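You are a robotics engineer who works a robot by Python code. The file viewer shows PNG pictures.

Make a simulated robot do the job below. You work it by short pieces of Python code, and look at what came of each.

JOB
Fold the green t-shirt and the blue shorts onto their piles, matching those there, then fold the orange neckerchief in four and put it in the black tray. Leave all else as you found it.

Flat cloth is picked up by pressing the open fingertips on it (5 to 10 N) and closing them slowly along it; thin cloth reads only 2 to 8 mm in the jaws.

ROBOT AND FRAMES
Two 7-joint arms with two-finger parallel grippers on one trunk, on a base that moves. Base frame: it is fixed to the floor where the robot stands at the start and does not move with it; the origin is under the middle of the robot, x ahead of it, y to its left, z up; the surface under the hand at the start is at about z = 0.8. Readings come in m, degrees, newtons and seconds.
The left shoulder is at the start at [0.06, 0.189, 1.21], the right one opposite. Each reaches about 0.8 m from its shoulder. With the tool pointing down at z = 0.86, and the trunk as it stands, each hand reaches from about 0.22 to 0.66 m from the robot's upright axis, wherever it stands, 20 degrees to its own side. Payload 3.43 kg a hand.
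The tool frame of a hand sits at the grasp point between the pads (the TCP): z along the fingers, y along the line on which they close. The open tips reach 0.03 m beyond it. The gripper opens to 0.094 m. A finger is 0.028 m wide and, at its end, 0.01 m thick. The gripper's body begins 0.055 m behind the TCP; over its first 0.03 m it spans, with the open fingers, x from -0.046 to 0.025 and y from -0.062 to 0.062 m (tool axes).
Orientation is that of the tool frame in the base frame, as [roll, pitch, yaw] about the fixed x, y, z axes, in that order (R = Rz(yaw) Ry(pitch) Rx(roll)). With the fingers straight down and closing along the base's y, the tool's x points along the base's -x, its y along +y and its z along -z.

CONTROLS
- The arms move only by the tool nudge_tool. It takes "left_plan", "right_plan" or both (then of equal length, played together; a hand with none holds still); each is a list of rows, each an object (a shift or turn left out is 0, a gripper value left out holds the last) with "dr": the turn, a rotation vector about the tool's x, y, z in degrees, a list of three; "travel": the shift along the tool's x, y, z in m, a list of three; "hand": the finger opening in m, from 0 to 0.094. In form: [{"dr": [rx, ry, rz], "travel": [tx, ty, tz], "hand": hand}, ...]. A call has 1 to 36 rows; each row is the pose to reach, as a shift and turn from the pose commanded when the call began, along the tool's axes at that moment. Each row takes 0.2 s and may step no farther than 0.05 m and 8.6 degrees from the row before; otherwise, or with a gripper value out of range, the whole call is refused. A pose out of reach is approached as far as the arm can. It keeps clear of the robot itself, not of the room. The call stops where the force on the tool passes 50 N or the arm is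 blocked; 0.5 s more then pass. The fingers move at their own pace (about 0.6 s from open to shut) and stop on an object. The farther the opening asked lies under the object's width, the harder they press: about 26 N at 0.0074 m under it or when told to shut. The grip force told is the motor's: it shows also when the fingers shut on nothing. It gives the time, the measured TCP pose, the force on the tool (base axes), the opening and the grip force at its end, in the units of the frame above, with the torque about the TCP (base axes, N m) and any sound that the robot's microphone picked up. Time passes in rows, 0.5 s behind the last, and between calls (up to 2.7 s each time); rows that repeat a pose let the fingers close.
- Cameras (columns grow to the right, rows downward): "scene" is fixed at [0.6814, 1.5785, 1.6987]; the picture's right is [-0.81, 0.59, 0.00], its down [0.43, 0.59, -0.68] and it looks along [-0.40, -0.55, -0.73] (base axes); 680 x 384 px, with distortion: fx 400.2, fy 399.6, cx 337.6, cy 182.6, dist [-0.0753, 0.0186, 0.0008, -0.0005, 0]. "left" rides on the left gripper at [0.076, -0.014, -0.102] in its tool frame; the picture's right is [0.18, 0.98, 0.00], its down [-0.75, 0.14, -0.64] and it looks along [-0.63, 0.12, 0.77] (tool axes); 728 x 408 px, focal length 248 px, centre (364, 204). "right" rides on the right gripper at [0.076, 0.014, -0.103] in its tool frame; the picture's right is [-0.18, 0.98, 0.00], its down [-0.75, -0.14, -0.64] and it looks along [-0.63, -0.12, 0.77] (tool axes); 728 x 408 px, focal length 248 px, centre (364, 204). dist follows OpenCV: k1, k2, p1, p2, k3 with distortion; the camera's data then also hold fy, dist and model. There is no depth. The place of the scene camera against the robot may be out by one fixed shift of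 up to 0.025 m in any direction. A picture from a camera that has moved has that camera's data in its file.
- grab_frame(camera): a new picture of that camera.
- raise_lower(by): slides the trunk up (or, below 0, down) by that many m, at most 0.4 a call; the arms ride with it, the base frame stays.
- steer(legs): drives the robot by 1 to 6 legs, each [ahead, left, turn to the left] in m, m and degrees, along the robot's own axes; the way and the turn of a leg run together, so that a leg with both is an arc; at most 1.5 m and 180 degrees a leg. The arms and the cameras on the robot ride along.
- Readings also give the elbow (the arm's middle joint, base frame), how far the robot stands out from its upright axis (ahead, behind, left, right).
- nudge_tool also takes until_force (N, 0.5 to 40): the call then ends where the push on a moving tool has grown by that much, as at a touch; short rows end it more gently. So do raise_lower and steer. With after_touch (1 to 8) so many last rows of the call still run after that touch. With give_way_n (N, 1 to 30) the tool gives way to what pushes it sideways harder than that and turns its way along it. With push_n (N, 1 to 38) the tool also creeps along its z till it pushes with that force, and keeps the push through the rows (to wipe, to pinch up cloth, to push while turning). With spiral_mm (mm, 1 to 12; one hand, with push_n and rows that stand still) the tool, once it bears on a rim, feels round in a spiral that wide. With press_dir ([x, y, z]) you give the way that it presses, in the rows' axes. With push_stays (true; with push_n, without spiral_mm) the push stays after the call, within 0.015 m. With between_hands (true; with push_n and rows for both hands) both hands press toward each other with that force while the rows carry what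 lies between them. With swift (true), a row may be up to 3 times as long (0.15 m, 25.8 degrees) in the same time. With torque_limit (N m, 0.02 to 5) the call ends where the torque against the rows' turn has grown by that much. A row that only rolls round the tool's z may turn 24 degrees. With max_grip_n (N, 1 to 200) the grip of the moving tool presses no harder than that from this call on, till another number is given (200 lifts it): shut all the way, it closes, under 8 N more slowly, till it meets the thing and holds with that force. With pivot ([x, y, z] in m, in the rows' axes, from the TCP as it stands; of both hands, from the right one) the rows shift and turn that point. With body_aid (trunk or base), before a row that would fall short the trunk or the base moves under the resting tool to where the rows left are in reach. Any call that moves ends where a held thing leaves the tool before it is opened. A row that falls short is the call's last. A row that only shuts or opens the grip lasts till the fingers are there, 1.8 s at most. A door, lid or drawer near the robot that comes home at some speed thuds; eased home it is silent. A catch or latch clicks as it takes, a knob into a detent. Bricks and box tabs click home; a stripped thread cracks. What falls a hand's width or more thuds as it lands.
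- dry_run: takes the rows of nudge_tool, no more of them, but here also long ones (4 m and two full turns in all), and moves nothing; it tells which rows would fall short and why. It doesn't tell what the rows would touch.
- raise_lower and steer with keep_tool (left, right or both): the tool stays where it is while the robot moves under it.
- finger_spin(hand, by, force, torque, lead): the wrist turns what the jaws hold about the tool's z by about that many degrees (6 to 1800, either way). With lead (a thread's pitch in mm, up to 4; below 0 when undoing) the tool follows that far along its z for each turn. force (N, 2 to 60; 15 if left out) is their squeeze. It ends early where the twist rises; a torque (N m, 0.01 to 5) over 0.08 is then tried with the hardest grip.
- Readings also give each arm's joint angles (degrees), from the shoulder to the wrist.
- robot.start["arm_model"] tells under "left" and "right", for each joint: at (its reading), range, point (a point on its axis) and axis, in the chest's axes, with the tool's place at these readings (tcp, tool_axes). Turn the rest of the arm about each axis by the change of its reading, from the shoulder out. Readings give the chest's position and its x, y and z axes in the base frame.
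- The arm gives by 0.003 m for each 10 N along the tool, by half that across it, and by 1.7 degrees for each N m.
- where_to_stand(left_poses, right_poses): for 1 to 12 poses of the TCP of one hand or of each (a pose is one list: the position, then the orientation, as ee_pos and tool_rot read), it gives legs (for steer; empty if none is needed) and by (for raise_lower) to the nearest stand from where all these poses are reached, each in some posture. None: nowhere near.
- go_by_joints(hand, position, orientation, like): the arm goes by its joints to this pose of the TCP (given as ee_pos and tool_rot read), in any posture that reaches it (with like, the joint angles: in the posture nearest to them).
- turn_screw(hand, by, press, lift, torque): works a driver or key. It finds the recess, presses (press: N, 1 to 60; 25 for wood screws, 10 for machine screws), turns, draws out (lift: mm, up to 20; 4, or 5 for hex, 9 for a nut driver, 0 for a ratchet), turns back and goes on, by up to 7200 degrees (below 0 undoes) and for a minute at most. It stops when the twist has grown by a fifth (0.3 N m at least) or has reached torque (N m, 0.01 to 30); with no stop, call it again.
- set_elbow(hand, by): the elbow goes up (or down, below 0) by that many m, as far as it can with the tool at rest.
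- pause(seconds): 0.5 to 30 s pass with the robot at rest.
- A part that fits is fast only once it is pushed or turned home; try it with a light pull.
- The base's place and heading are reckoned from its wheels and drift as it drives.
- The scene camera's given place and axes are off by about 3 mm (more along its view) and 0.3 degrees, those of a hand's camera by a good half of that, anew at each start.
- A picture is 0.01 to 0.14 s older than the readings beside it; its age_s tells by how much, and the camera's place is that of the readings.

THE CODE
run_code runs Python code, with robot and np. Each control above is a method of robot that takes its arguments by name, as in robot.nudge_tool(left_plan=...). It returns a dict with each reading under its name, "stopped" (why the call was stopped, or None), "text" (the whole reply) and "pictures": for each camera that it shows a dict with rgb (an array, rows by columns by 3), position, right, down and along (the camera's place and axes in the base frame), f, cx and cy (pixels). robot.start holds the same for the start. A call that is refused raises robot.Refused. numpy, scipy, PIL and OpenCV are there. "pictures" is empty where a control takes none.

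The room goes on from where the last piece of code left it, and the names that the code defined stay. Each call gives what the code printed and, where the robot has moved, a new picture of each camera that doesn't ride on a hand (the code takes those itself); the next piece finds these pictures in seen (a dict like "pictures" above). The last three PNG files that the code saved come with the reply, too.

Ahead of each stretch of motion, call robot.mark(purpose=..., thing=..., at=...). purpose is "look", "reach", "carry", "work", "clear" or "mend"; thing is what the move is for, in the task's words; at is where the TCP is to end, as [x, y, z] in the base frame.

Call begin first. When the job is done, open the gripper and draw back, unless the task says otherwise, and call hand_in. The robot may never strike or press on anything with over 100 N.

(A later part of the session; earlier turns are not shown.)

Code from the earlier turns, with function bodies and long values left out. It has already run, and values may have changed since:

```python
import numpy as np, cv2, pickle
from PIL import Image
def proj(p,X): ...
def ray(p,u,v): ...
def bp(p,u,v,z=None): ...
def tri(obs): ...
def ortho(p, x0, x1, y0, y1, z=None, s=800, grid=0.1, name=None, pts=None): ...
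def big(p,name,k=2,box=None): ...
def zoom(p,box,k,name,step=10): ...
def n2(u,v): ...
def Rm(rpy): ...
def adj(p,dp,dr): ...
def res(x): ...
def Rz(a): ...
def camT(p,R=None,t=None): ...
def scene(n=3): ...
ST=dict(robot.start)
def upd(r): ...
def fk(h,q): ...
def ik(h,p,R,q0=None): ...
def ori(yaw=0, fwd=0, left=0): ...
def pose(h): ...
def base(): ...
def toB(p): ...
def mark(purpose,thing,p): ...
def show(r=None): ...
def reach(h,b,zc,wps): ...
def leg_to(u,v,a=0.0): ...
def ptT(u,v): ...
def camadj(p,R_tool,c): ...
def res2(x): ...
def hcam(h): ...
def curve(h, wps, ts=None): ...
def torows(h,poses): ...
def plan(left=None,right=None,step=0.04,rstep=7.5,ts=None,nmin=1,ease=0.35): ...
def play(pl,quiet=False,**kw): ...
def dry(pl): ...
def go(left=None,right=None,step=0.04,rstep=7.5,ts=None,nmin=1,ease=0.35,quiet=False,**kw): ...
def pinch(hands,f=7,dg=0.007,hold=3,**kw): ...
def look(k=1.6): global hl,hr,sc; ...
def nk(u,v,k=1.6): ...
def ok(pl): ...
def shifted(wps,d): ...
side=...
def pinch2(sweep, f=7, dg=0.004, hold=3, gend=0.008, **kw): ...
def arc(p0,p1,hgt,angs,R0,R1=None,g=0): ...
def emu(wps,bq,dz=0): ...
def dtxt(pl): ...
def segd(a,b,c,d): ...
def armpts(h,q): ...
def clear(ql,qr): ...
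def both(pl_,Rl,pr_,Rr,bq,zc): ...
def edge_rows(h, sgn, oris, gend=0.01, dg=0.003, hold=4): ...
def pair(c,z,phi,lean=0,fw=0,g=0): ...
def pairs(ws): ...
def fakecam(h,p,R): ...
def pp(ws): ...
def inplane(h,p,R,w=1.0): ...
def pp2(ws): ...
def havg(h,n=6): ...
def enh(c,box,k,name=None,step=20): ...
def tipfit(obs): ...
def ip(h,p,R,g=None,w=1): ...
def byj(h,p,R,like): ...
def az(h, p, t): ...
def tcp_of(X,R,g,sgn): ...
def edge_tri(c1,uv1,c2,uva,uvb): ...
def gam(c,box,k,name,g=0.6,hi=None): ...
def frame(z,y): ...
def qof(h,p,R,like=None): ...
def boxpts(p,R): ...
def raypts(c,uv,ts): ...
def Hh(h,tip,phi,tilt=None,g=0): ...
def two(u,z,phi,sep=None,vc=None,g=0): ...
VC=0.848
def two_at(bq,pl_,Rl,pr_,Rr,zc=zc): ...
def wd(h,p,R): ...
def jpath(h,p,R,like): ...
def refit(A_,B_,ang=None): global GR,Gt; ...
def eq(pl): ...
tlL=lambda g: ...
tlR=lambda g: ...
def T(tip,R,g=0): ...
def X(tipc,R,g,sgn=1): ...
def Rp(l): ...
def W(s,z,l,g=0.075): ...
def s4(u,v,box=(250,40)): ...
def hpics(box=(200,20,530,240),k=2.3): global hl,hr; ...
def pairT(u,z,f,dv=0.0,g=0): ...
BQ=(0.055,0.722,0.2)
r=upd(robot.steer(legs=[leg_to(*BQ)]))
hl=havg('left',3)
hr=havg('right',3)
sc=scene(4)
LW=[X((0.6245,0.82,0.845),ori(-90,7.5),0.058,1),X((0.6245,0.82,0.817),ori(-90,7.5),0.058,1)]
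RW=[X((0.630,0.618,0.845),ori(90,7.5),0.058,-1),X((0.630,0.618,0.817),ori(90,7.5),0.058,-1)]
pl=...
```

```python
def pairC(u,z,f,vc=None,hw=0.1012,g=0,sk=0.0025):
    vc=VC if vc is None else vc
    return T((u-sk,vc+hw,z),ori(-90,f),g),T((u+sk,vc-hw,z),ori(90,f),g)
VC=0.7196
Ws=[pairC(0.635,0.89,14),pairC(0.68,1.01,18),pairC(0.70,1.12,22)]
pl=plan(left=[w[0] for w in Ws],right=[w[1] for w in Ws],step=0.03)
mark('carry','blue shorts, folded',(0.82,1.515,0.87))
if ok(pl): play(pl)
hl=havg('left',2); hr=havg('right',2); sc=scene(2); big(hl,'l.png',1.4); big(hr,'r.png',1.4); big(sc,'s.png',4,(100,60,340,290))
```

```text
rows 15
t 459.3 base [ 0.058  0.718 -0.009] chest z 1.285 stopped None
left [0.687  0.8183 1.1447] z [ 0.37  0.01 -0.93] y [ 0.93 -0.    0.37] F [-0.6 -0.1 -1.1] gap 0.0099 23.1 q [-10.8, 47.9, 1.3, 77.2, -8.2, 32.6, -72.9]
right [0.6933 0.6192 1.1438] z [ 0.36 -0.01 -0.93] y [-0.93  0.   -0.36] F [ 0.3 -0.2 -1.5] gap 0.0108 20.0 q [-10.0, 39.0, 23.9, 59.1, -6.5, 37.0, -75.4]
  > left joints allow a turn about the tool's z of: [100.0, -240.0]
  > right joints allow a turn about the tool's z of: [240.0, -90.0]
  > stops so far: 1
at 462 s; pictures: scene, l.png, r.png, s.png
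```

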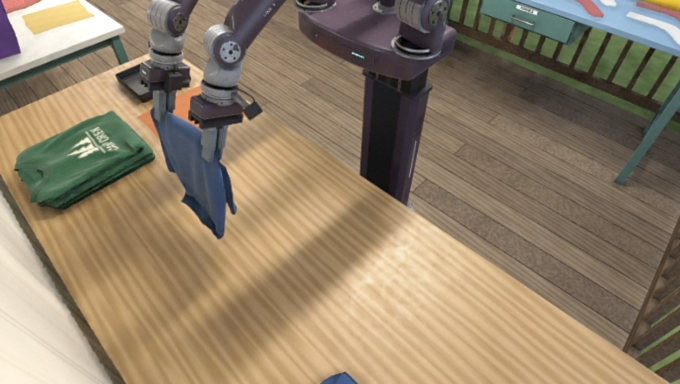

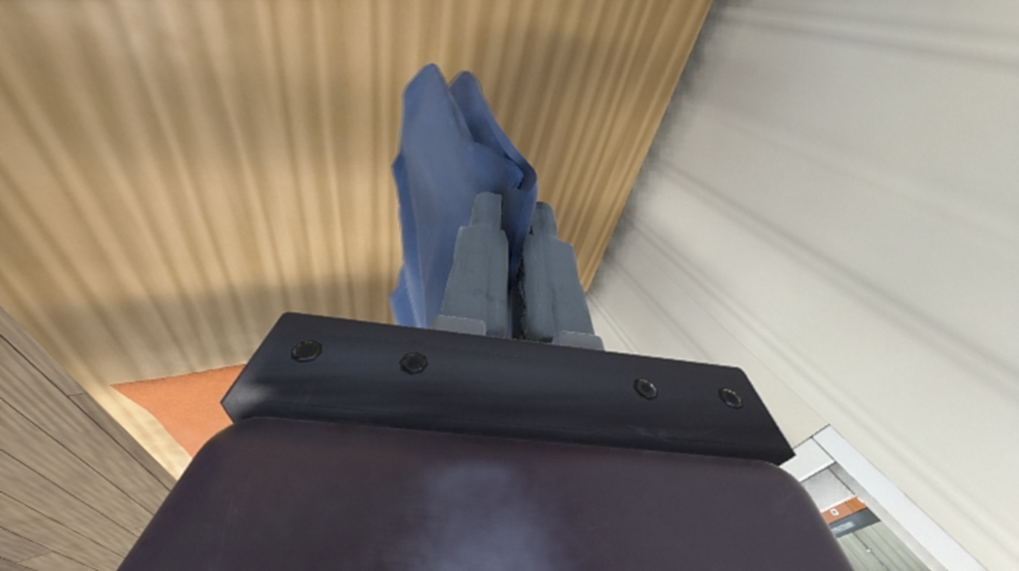

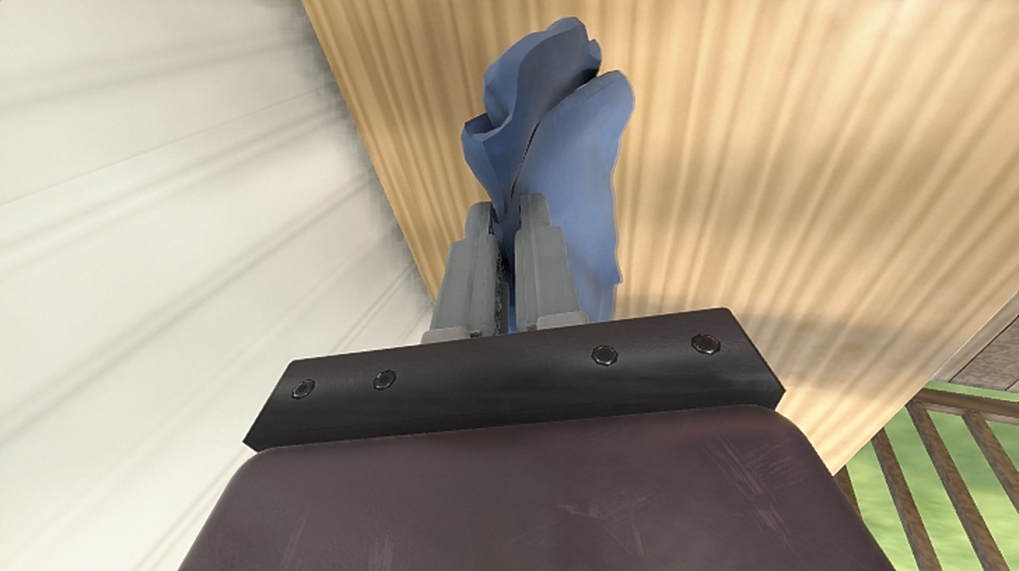

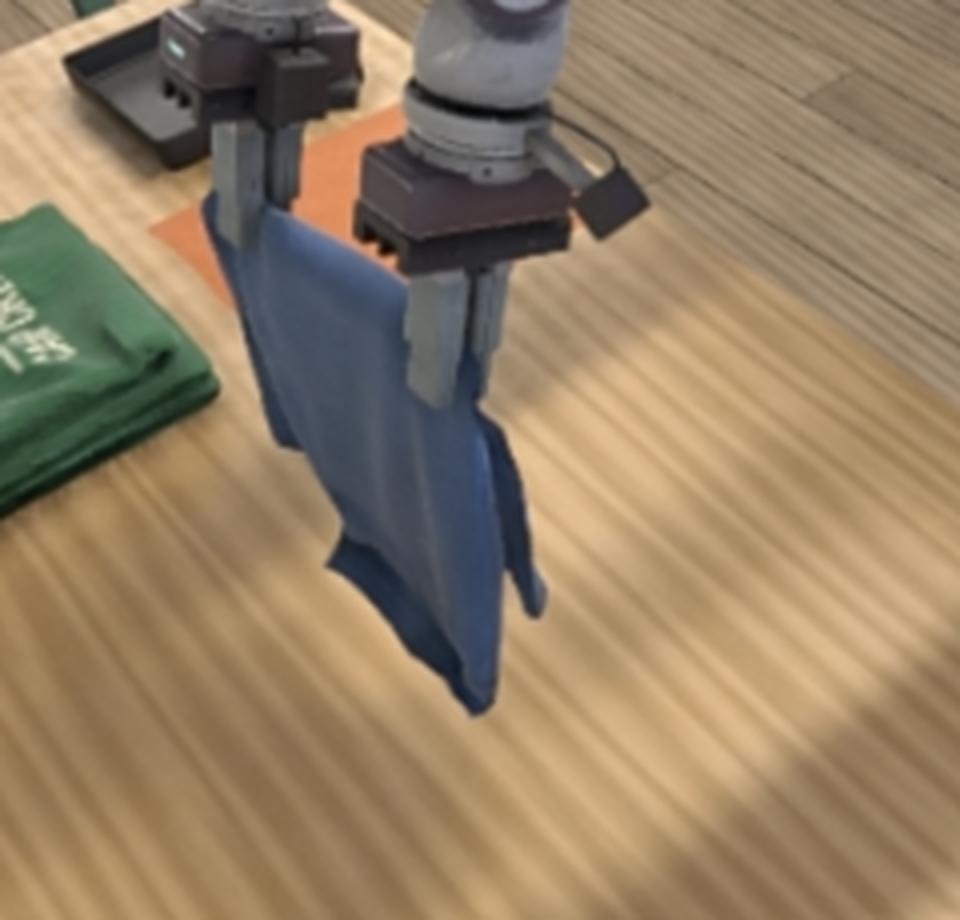

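```python
import inspect
print(base(),pose('left'),pose('right'))
```

```text
[ 0.0580364   0.71774516 -0.00897618] (array([0.68704714, 0.81825381, 1.1447    ]), array([[-0.00158863,  0.9297794 ,  0.36811378],
       [ 0.99997437, -0.00109287,  0.00707583],
       [ 0.00698126,  0.36811558, -0.92975383]])) (array([0.69329529, 0.61924996, 1.1438    ]), array([[-0.00539259, -0.93104915,  0.36485395],
       [-0.99997937,  0.0037472 , -0.00521759],
       [ 0.00349065, -0.36487456, -0.93105014]]))
at 462 s; pictures: none, as the robot has not moved
```

```python
sc=scene(2)
Image.fromarray(sc['rgb']).resize((1360,768),Image.BICUBIC).save('s.png')
hl=havg('left',2); hr=havg('right',2)
side([Image.fromarray(hl['rgb']),Image.fromarray(hr['rgb'])],'a.png')
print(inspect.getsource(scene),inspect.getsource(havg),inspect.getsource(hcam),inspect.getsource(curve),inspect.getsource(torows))
```

```text
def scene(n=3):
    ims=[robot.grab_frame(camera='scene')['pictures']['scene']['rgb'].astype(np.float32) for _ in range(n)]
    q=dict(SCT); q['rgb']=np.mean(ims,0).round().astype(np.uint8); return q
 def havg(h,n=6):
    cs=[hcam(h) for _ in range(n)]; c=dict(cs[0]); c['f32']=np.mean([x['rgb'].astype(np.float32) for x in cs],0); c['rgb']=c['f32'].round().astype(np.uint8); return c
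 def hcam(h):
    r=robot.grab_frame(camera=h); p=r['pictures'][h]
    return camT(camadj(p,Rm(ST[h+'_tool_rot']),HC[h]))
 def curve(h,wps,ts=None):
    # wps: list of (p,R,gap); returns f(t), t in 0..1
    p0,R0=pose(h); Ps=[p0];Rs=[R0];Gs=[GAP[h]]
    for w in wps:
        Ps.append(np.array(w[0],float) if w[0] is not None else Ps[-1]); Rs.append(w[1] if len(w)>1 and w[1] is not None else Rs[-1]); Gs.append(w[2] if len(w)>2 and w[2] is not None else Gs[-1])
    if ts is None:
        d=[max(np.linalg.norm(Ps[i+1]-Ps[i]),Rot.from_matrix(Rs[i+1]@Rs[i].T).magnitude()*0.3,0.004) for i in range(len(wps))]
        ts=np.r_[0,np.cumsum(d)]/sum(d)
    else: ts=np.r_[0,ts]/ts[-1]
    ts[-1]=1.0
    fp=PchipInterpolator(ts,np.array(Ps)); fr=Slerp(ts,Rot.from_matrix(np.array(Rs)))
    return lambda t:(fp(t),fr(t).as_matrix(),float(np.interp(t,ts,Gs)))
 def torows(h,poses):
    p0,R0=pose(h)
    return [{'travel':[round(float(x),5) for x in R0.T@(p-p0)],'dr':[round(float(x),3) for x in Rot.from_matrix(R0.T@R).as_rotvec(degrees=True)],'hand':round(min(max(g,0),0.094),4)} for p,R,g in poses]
at 462 s; pictures: s.png, a.png
```

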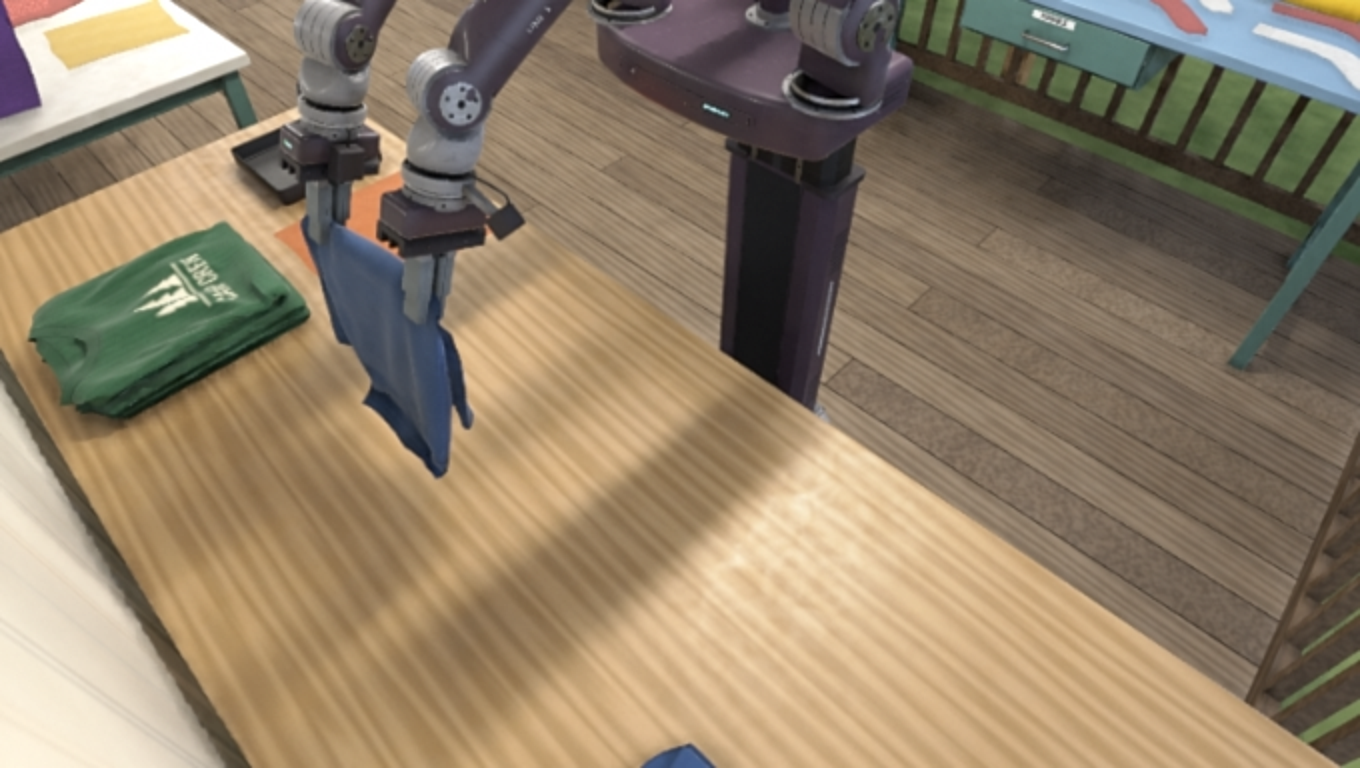

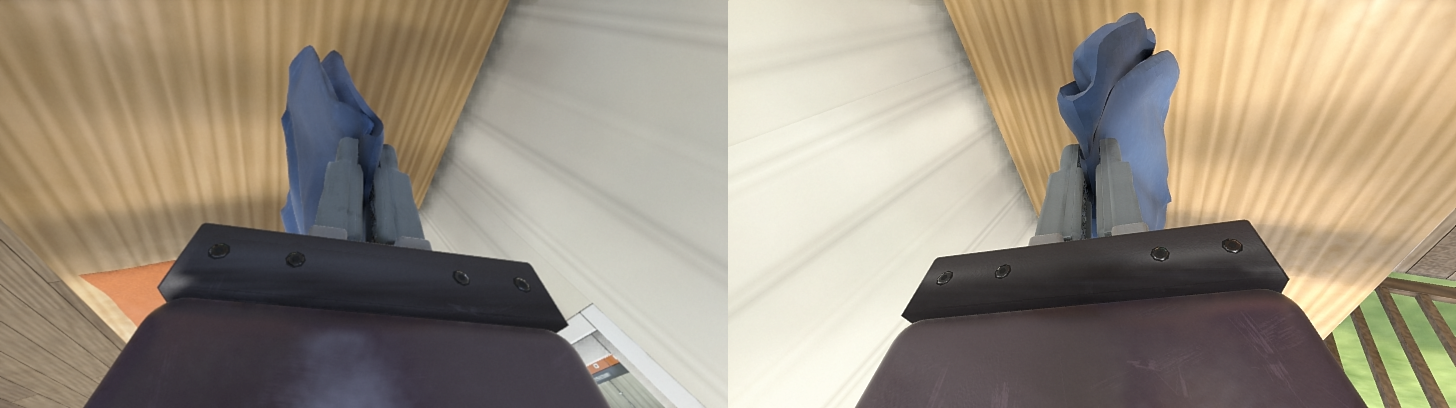

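```python
mark('carry','blue shorts',(0.82,1.51,0.87))
r=upd(robot.steer(legs=[leg_to(0.32,1.41,0)])); show(r)
hl=havg('left',3); hr=havg('right',3)
side([Image.fromarray(hl['rgb']),Image.fromarray(hr['rgb'])],'a.png')
side([ortho(c,0.65,1.15,1.1,1.7,z=0.825,s=1200,grid=0.05) for c in(hl,hr)],'b.png')
```

```text
t 466.1 base [0.318 1.411 0.091] chest z 1.2851 stopped None
left [0.9463 1.5103 1.1445] z [ 0.37  0.01 -0.93] y [0.93 0.   0.37] F [-0.3 -0.1 -1.2] gap 0.0099 23.2 q [-10.8, 47.9, 1.3, 77.1, -8.2, 32.6, -73.0]
right [0.9529 1.3113 1.1432] z [ 0.36 -0.   -0.93] y [-0.93  0.   -0.36] F [-0.  -0.1 -1.1] gap 0.0108 20.7 q [-10.0, 39.2, 23.8, 58.9, -6.4, 37.0, -75.4]
  > stops so far: 1
at 468 s; pictures: scene, a.png, b.png
```

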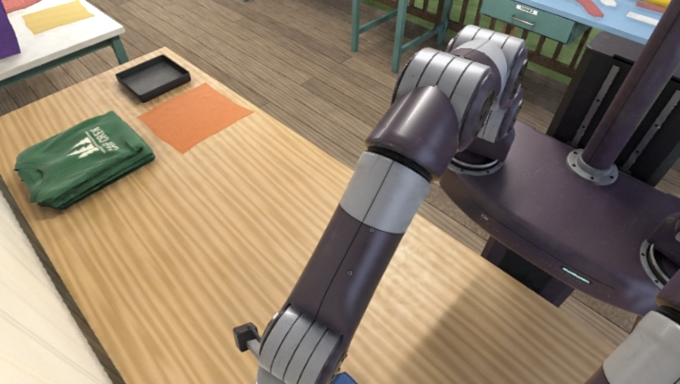

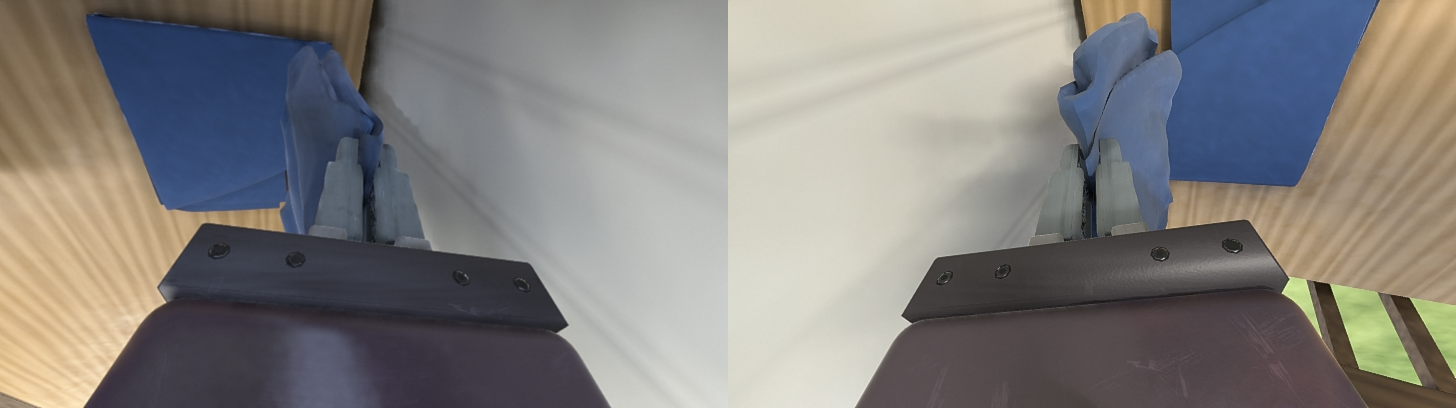

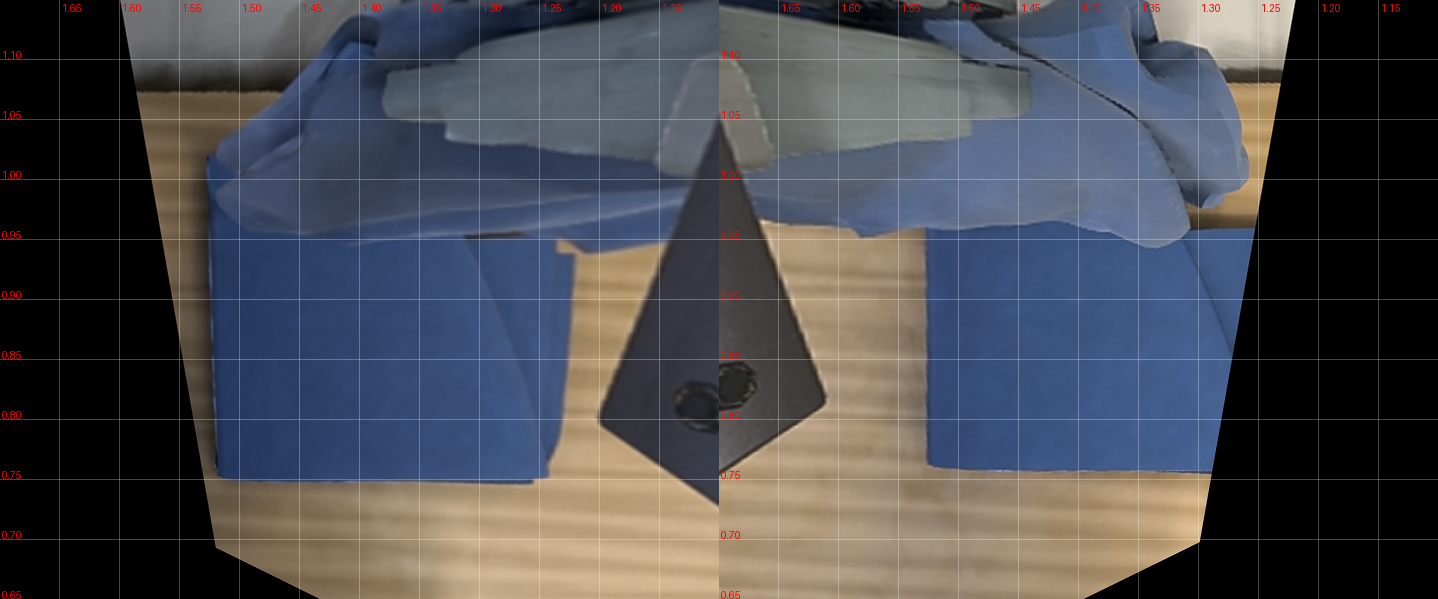

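```python
VC=1.392
def lay(l0,l1,l2): return [pairC(1.03,1.055,l0),pairC(0.96,0.965,l1),pairC(0.806,0.848,l2)]
b=base()
for zc_ in (1.285,1.22,1.16):
  for ls in ((30,24,10),(36,28,12),(24,18,8)):
    W=lay(*ls); out=[]
    for h,i in(('left',0),('right',1)):
        q=ST[h+'_joint angles']; s=[]
        for w in W:
            p,R,_=w[i]; q,e,ea=ik(h,p-[b[0],b[1],zc_],R,q); s.append('J4 %d J6 %d e%d'%(q[3],q[5],e))
        out.append(s)
    print(zc_,ls,out)
for ls in ((30,24,10),(36,28,12)):
    W=lay(*ls); pl=plan([w[0] for w in W],[w[1] for w in W],step=0.02)
    print(ls,dtxt(pl))
```

```text
1.285 (30, 24, 10) [['J4 60 J6 25 e0', 'J4 70 J6 14 e0', 'J4 75 J6 5 e0'], ['J4 45 J6 28 e0', 'J4 54 J6 17 e0', 'J4 64 J6 8 e0']]
1.285 (36, 28, 12) [['J4 64 J6 15 e0', 'J4 66 J6 10 e0', 'J4 69 J6 5 e0'], ['J4 48 J6 17 e0', 'J4 53 J6 12 e0', 'J4 61 J6 6 e0']]
1.285 (24, 18, 8) [['J4 51 J6 38 e0', 'J4 64 J6 25 e0', 'J4 79 J6 7 e0'], ['J4 38 J6 40 e0', 'J4 50 J6 28 e0', 'J4 65 J6 11 e0']]
1.22 (30, 24, 10) [['J4 61 J6 32 e0', 'J4 75 J6 19 e0', 'J4 88 J6 7 e0'], ['J4 46 J6 34 e0', 'J4 59 J6 22 e0', 'J4 73 J6 11 e0']]
1.22 (36, 28, 12) [['J4 68 J6 20 e0', 'J4 77 J6 13 e0', 'J4 85 J6 6 e0'], ['J4 52 J6 23 e0', 'J4 60 J6 16 e0', 'J4 73 J6 8 e0']]
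1.22 (24, 18, 8) [['J4 51 J6 45 e0', 'J4 68 J6 30 e0', 'J4 88 J6 10 e0'], ['J4 39 J6 47 e0', 'J4 54 J6 33 e0', 'J4 73 J6 14 e0']]
1.16 (30, 24, 10) [['J4 59 J6 40 e0', 'J4 77 J6 26 e0', 'J4 96 J6 12 e0'], ['J4 45 J6 42 e0', 'J4 61 J6 28 e0', 'J4 80 J6 16 e0']]
1.16 (36, 28, 12) [['J4 67 J6 28 e0', 'J4 81 J6 19 e0', 'J4 97 J6 9 e0'], ['J4 52 J6 30 e0', 'J4 64 J6 22 e0', 'J4 81 J6 13 e0']]
1.16 (24, 18, 8) [['J4 49 J6 53 e0', 'J4 72 J6 36 e0', 'J4 97 J6 14 e0'], ['J4 46 J6 53 e0', 'J4 69 J6 36 e0', 'J4 93 J6 15 e0']]
(30, 24, 10) 30 rows: every row is in reach
(36, 28, 12) 30 rows: every row is in reach
at 468 s; pictures: scene
```

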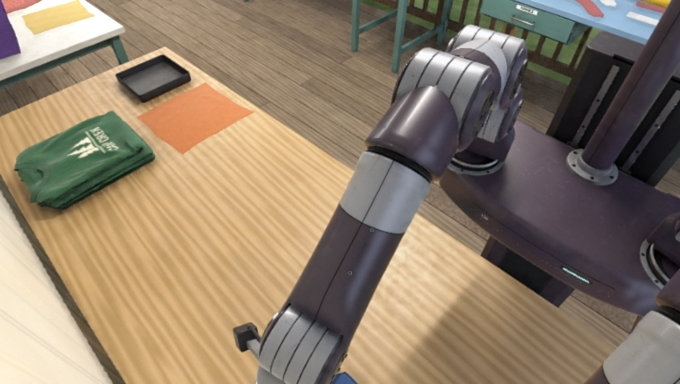

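```python
VC=1.396
L,R=pairC(1.008,1.116,25)
go([L],[R],step=0.02,quiet=True)
r=upd(robot.raise_lower(by=-0.065)); show(r)
hl=havg('left',3); hr=havg('right',3)
side([Image.fromarray(hl['rgb']),Image.fromarray(hr['rgb'])],'a.png')
side([ortho(c,0.65,1.15,1.1,1.7,z=0.825,s=1200,grid=0.05) for c in(hl,hr)],'b.png')
```

```text
t 470.5 base [0.318 1.411 0.091] chest z 1.2204 stopped None
left [0.992  1.4964 1.0784] z [ 0.42 -0.   -0.91] y [ 0.91 -0.    0.42] F [-0.5 -0.8 -1.2] gap 0.0099 23.4 q [-11.3, 56.9, -1.8, 64.5, -7.9, 35.9, -73.5]
right [0.9979 1.2943 1.0789] z [ 0.42 -0.   -0.91] y [-0.91  0.   -0.42] F [ 0.3  0.1 -1.7] gap 0.0106 20.3 q [-7.5, 48.3, 18.9, 49.3, -5.2, 38.7, -79.1]
  > stops so far: 1
at 471 s; pictures: scene, a.png, b.png
```

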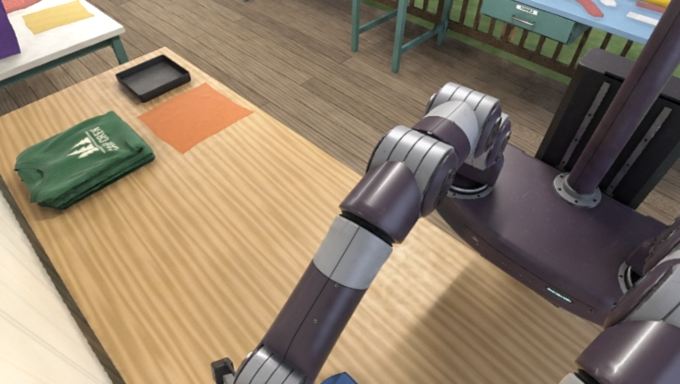

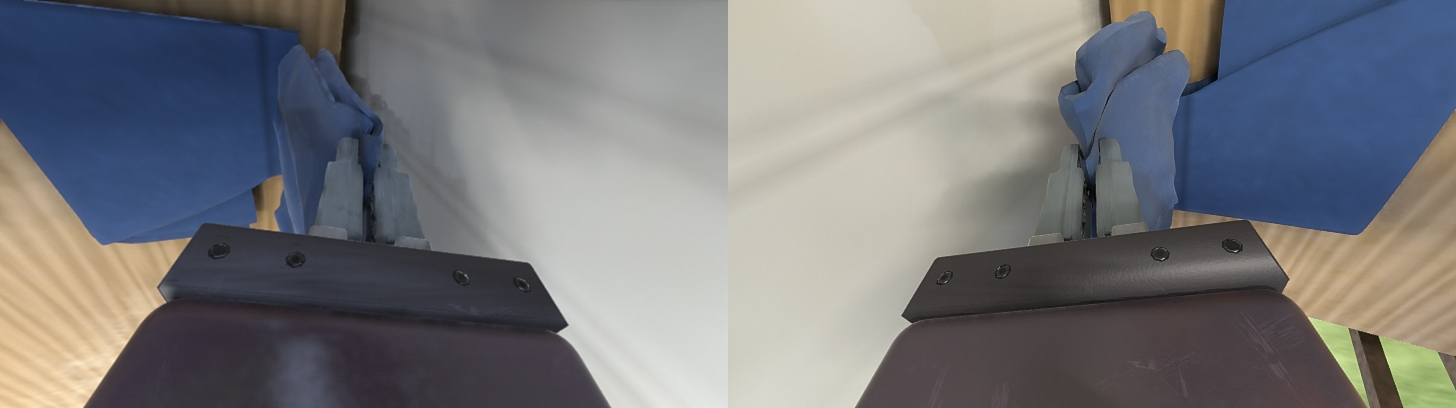

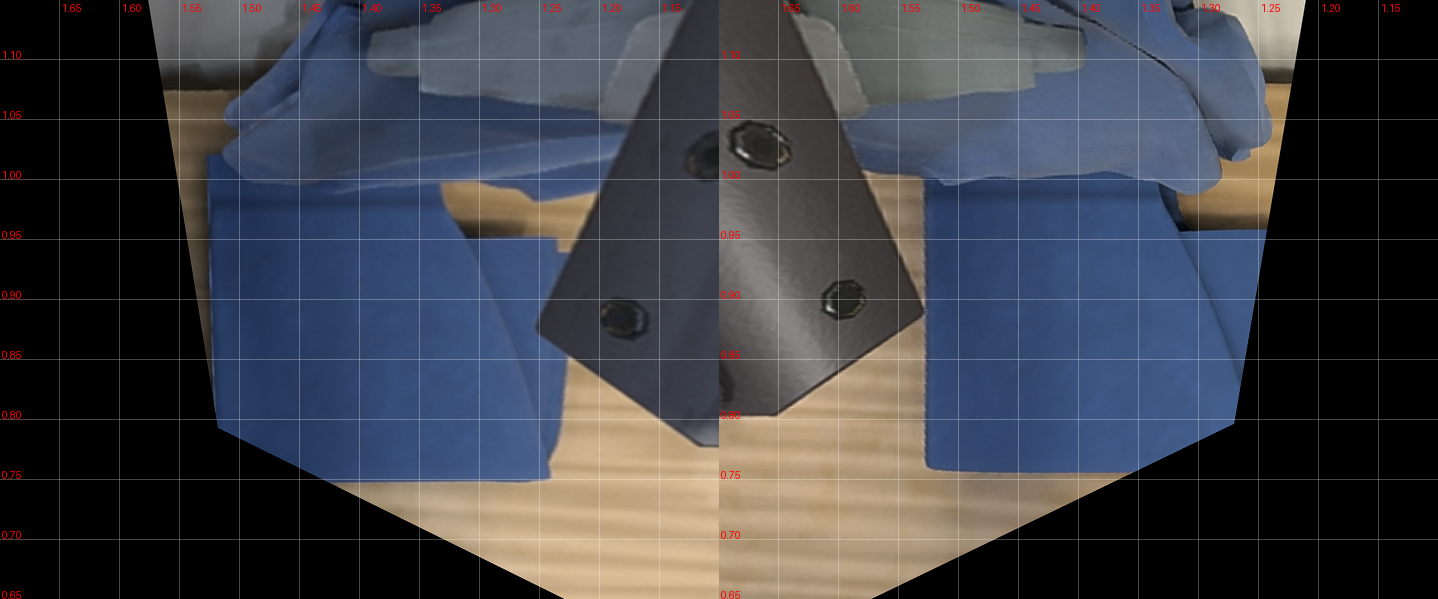

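```python
VC=1.405
W=[pairC(0.988,1.043,24),pairC(0.975,1.015,22),pairC(0.945,0.968,19)]
pl=plan([w[0] for w in W],[w[1] for w in W],step=0.011)
if ok(pl):
    play(pl)
hl=havg('left',3); hr=havg('right',3)
side([Image.fromarray(hl['rgb']),Image.fromarray(hr['rgb'])],'a.png')
side([ortho(c,0.65,1.15,1.1,1.7,z=0.828,s=1200,grid=0.05) for c in(hl,hr)],'b.png')
```

```text
rows 14
t 474.0 base [0.318 1.411 0.091] chest z 1.2204 stopped None
left [0.9335 1.5063 0.9959] z [ 0.33  0.   -0.94] y [0.94 0.   0.33] F [-0.3 -0.1 -0.2] gap 0.0099 22.5 q [-11.2, 54.1, 6.0, 76.2, -9.2, 24.9, -70.9]
right [0.9377 1.3042 0.9956] z [ 0.33 -0.   -0.95] y [-0.95  0.   -0.33] F [-0.3 -0.  -1. ] gap 0.0106 20.6 q [-9.3, 44.8, 28.1, 59.2, -6.2, 29.1, -75.8]
  > left joints allow a turn about the tool's z of: [100.0, -240.0]
  > right joints allow a turn about the tool's z of: [250.0, -90.0]
  > stops so far: 1
at 474 s; pictures: scene, a.png, b.png
```

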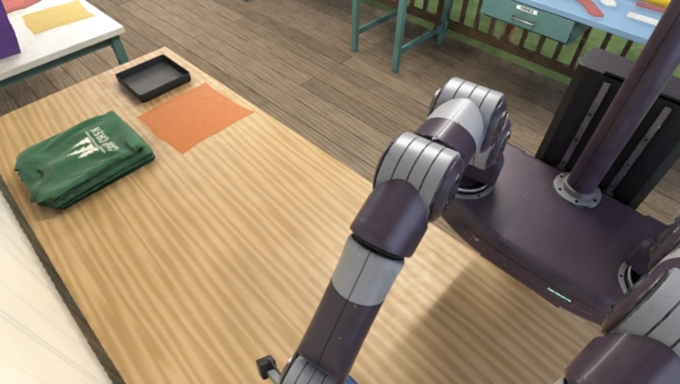

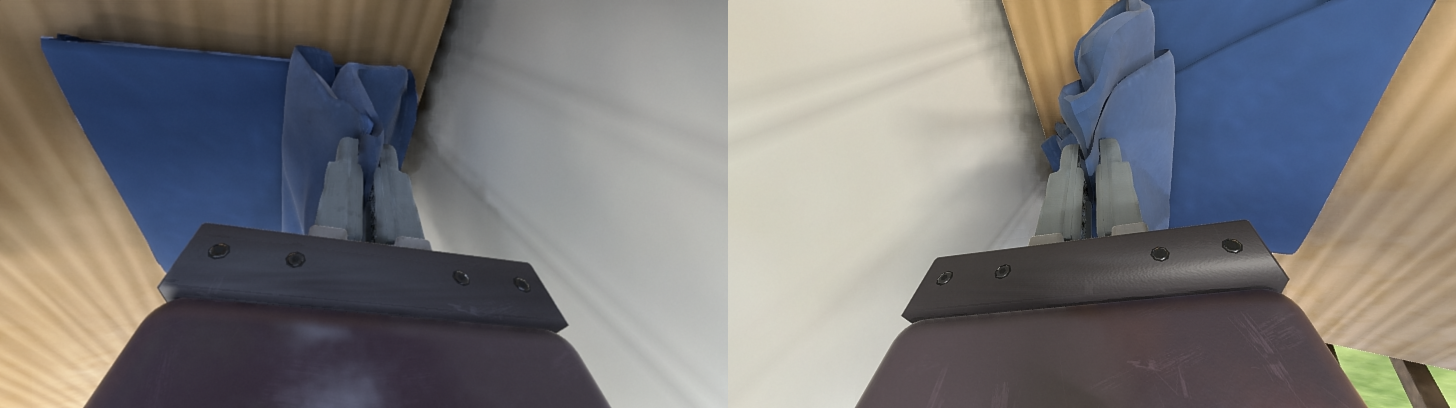

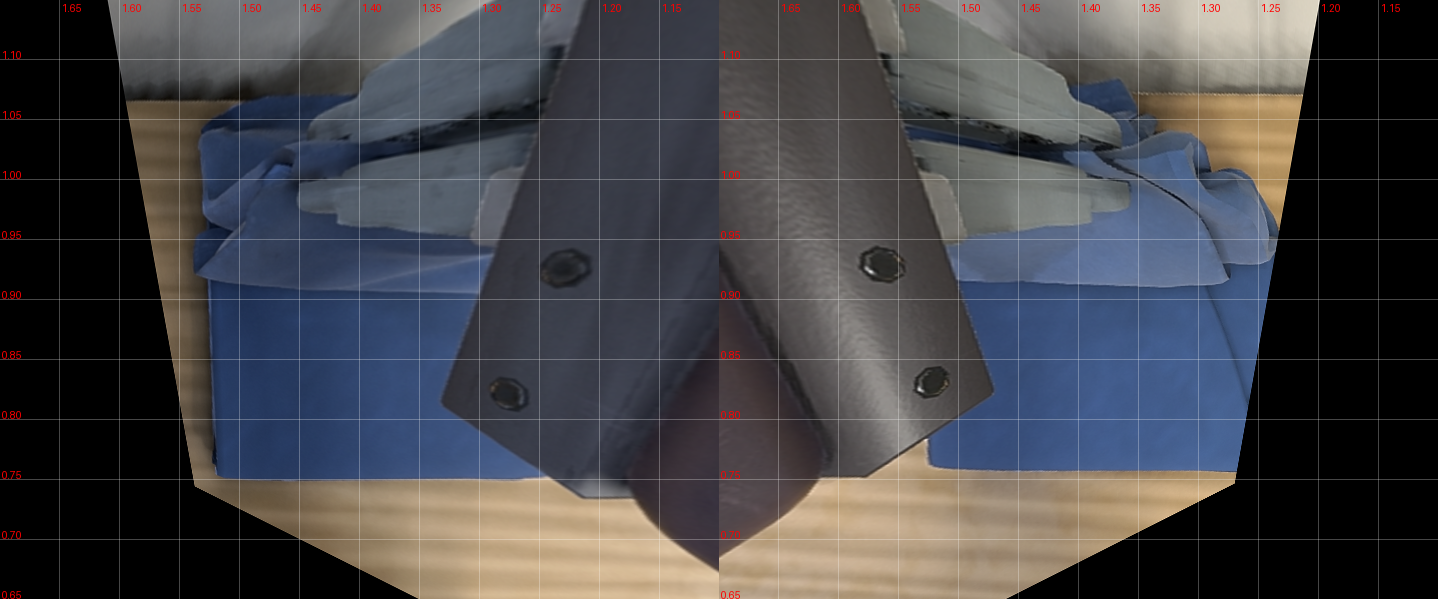

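```python
hl=havg('left',5); hr=havg('right',5)
def crop(c,box,k): return Image.fromarray(c['rgb']).crop(box).resize((int((box[2]-box[0])*k),int((box[3]-box[1])*k)),Image.BICUBIC)
side([crop(hl,(250,20,440,250),3.8),crop(hr,(300,0,490,230),3.8)],'a.png')
for z in (0.828,0.845,0.86):
    print(z,np.round(bp(hl,297,46,z),3),np.round(bp(hl,283,150,z),3),np.round(bp(hl,283,230,z),3),'|',np.round(bp(hr,442,52,z),3),np.round(bp(hr,447,120,z),3),np.round(bp(hr,442,220,z),3))
print(hl['position'],hr['position'])
```

```text
0.828 [0.924 1.537 0.828] [0.91  1.434 0.828] [0.908 1.304 0.828] | [0.916 1.277 0.828] [0.911 1.339 0.828] [0.914 1.484 0.828]
0.845 [0.921 1.54  0.845] [0.908 1.444 0.845] [0.906 1.322 0.845] | [0.915 1.274 0.845] [0.909 1.332 0.845] [0.912 1.468 0.845]
0.86 [0.919 1.543 0.86 ] [0.907 1.452 0.86 ] [0.905 1.338 0.86 ] | [0.913 1.271 0.86 ] [0.908 1.326 0.86 ] [0.911 1.453 0.86 ]
[0.88709388 1.58101559 1.08801667] [0.89059186 1.22794691 1.08835047]
at 474 s; pictures: a.png
```

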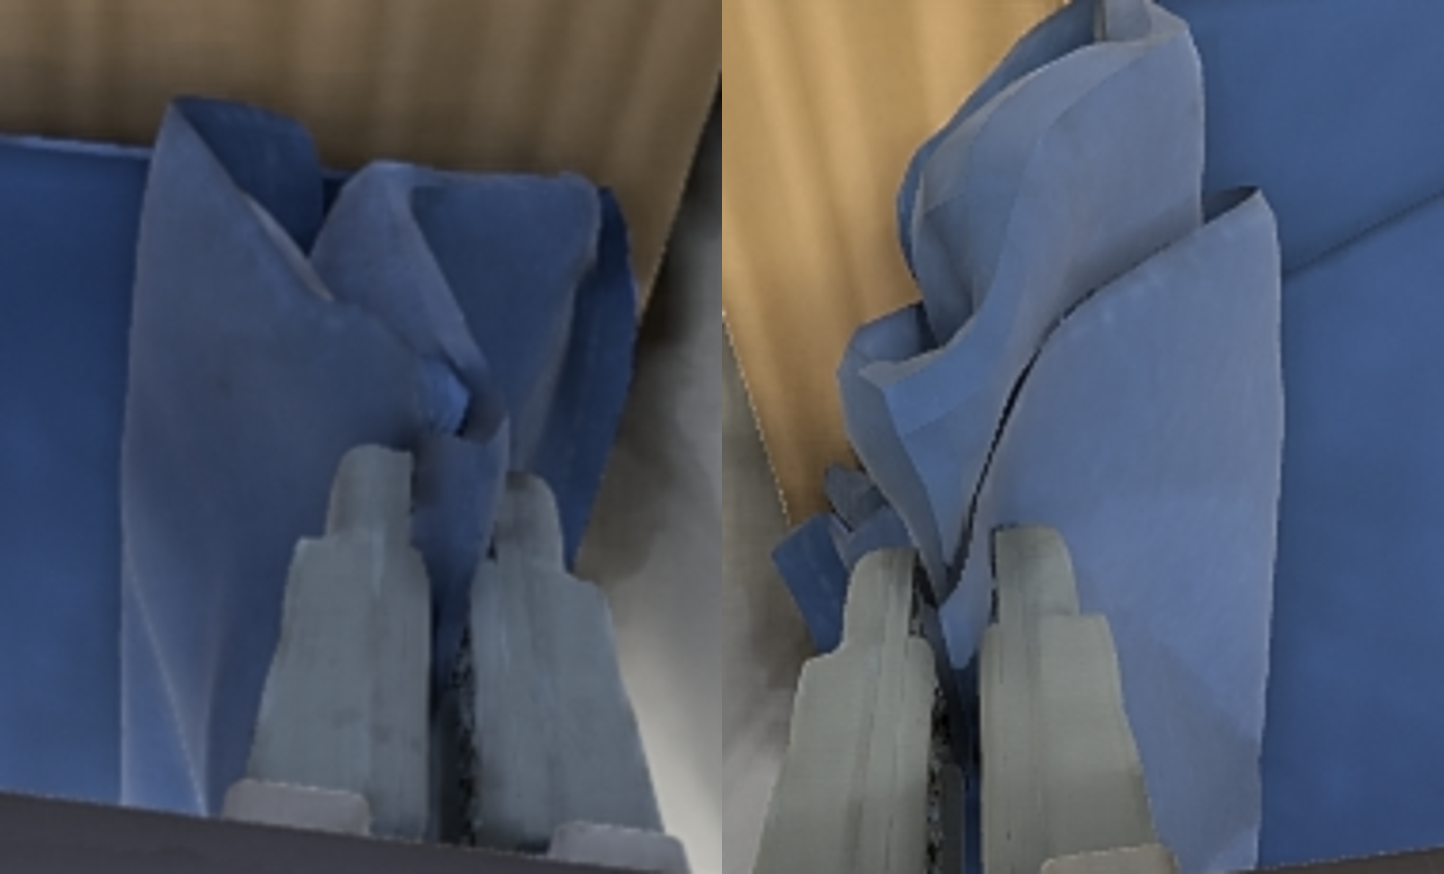

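```python
VC=1.397
W=[pairC(0.900,0.952,15,vc=1.402),pairC(0.848,0.905,11,vc=1.398),pairC(0.806,0.846,8)]
pl=plan([w[0] for w in W],[w[1] for w in W],step=0.014)
if ok(pl):
    play(pl)
hl=havg('left',3); hr=havg('right',3)
side([Image.fromarray(hl['rgb']),Image.fromarray(hr['rgb'])],'a.png')
side([ortho(c,0.65,1.15,1.1,1.7,z=0.835,s=1200,grid=0.05) for c in(hl,hr)],'b.png')
```

```text
rows 19
t 478.6 base [0.318 1.411 0.091] chest z 1.2206 stopped None
left [0.7989 1.498  0.8781] z [ 0.14  0.   -0.99] y [0.99 0.   0.14] F [0.2 0.2 3.3] gap 0.0097 22.4 q [-14.8, 53.9, 18.6, 89.6, -11.5, 10.4, -63.9]
right [0.8049 1.2947 0.8782] z [ 0.14  0.   -0.99] y [-0.99 -0.   -0.14] F [1.7 0.2 4.8] gap 0.011 21.5 q [-10.0, 42.4, 41.9, 73.4, -5.2, 14.0, -75.2]
  > left joints allow a turn about the tool's z of: [110.0, -240.0]
  > right joints allow a turn about the tool's z of: [240.0, -100.0]
  > stops so far: 1
at 479 s; pictures: scene, a.png, b.png
```

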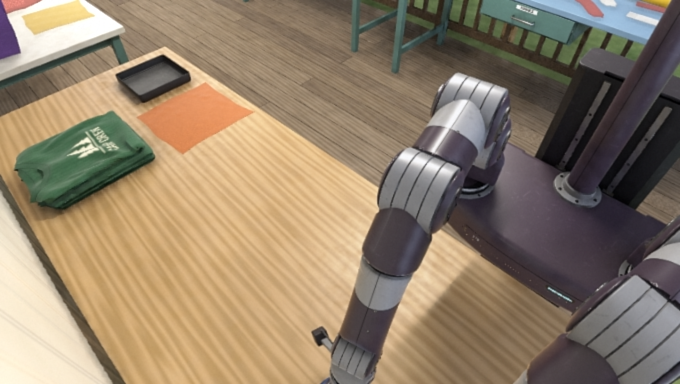

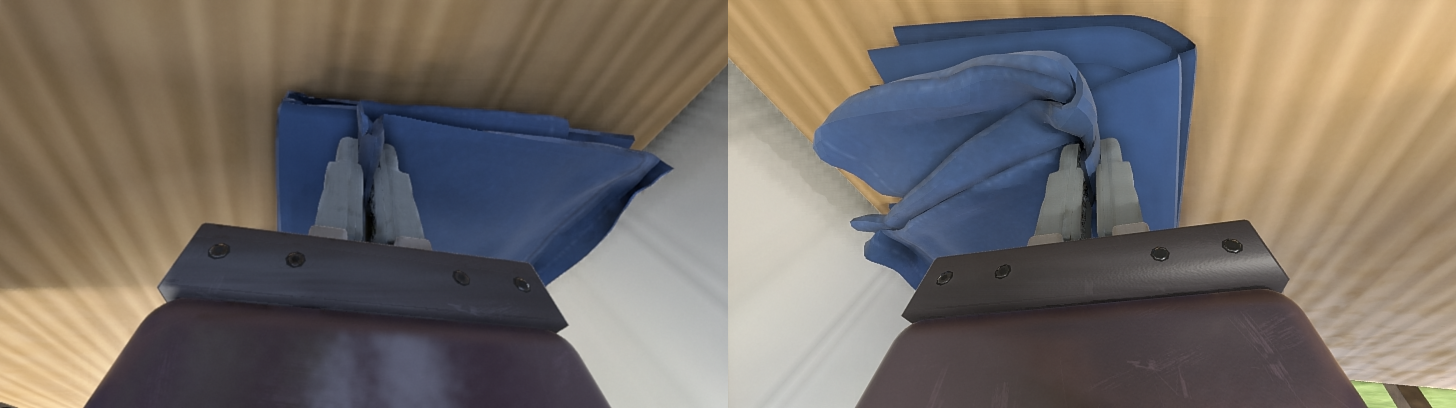

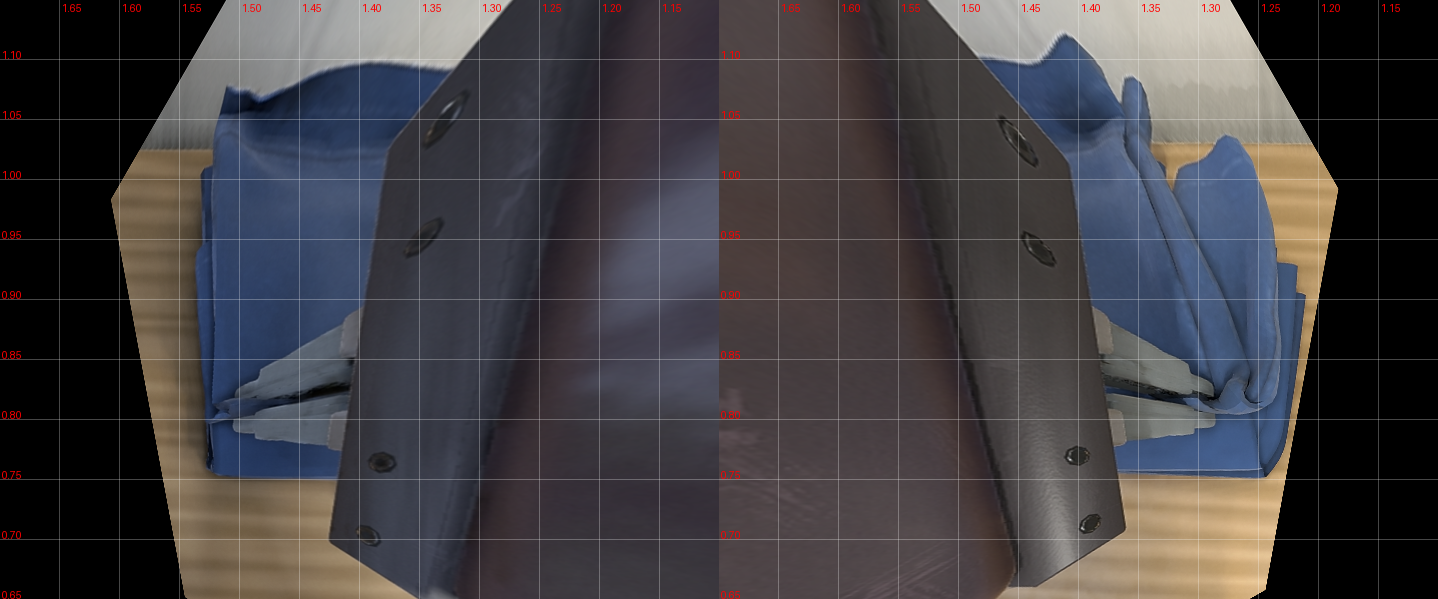

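```python
mark('clear','blue shorts',(0.76,1.498,0.99))
W=[pairC(0.802,0.851,8,g=0.030),pairC(0.780,0.854,5,g=0.030),pairC(0.752,0.857,2,g=0.030),pairC(0.742,0.885,0,g=0.03),pairC(0.80,0.99,6,g=0.03)]
pl=plan([w[0] for w in W],[w[1] for w in W],step=0.03,ts=np.array([4,7,10,12,17.]),nmin=18,ease=0.0)
if ok(pl):
    play(pl)
hl=havg('left',3); hr=havg('right',3)
side([Image.fromarray(hl['rgb']),Image.fromarray(hr['rgb'])],'a.png')
side([ortho(c,0.65,1.15,1.1,1.7,z=0.845,s=1200,grid=0.05) for c in(hl,hr)],'b.png')
```

```text
rows 19
t 484.2 base [0.318 1.411 0.091] chest z 1.2203 stopped None
left [0.7942 1.4987 1.0179] z [ 0.1  -0.   -0.99] y [ 0.99 -0.01  0.1 ] F [-0.9 -0.2  0. ] gap 0.0301 0.0 q [-14.6, 35.2, 12.4, 99.7, -3.2, 26.9, -72.8]
right [0.7989 1.2966 1.0173] z [ 0.1  -0.   -0.99] y [-0.99  0.   -0.1 ] F [-0.1 -0.6 -0.8] gap 0.0304 0.1 q [-10.4, 23.5, 35.3, 84.6, -2.5, 30.9, -77.4]
  > left joints allow a turn about the tool's z of: [100.0, -240.0]
  > right joints allow a turn about the tool's z of: [250.0, -90.0]
  > stops so far: 1
at 484 s; pictures: scene, a.png, b.png
```

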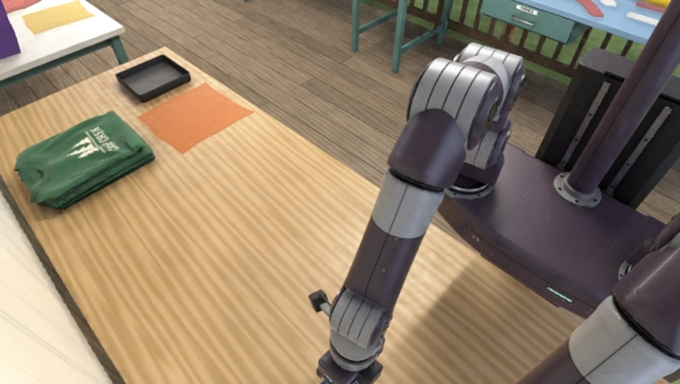

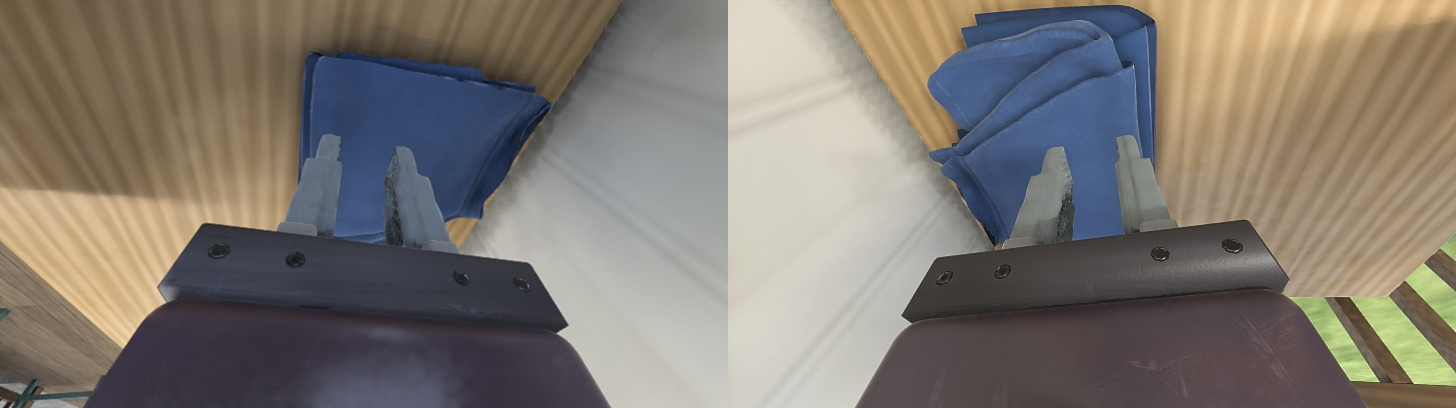

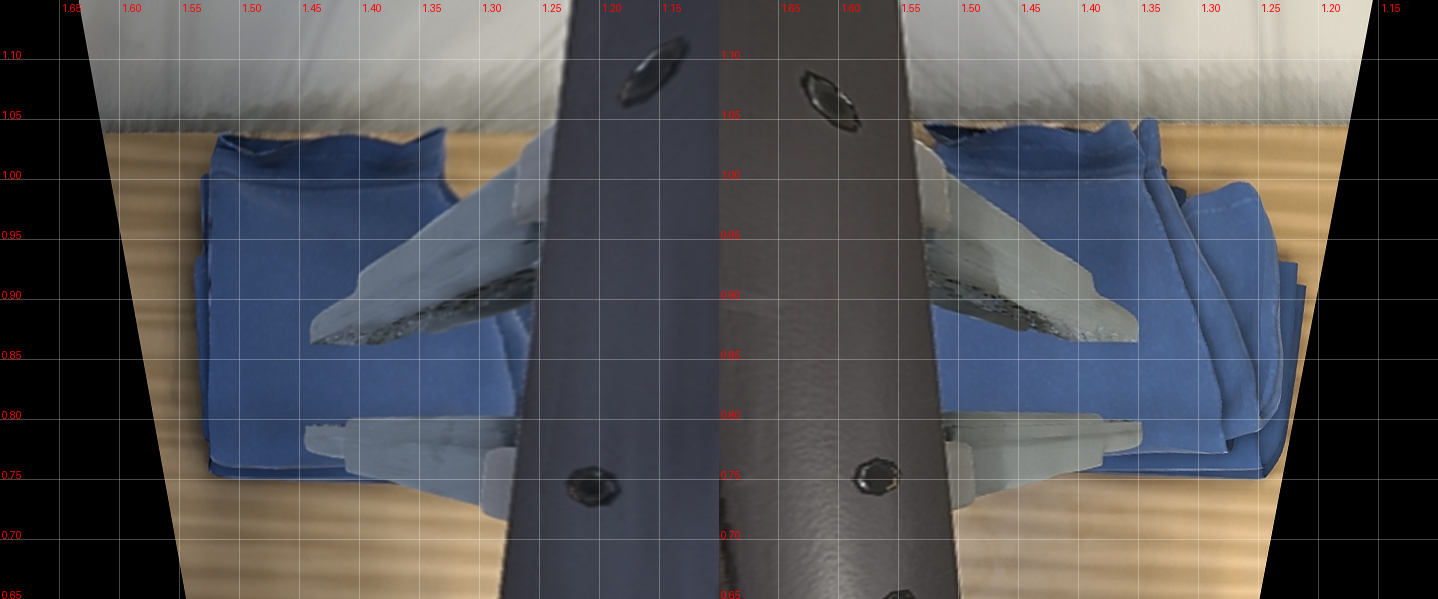

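```python
hl=havg('left',6); hr=havg('right',6)
def crop(c,box,k,g=0.75): 
    a=(255*np.clip(c['f32']/200,0,1)**g).astype(np.uint8)
    return Image.fromarray(a).crop(box).resize((int((box[2]-box[0])*k),int((box[3]-box[1])*k)),Image.BICUBIC)
side([crop(hl,(420,50,570,250),4.5),crop(hr,(180,40,330,260),4.5)],'a.png')
```

```text
at 484 s; pictures: a.png
```

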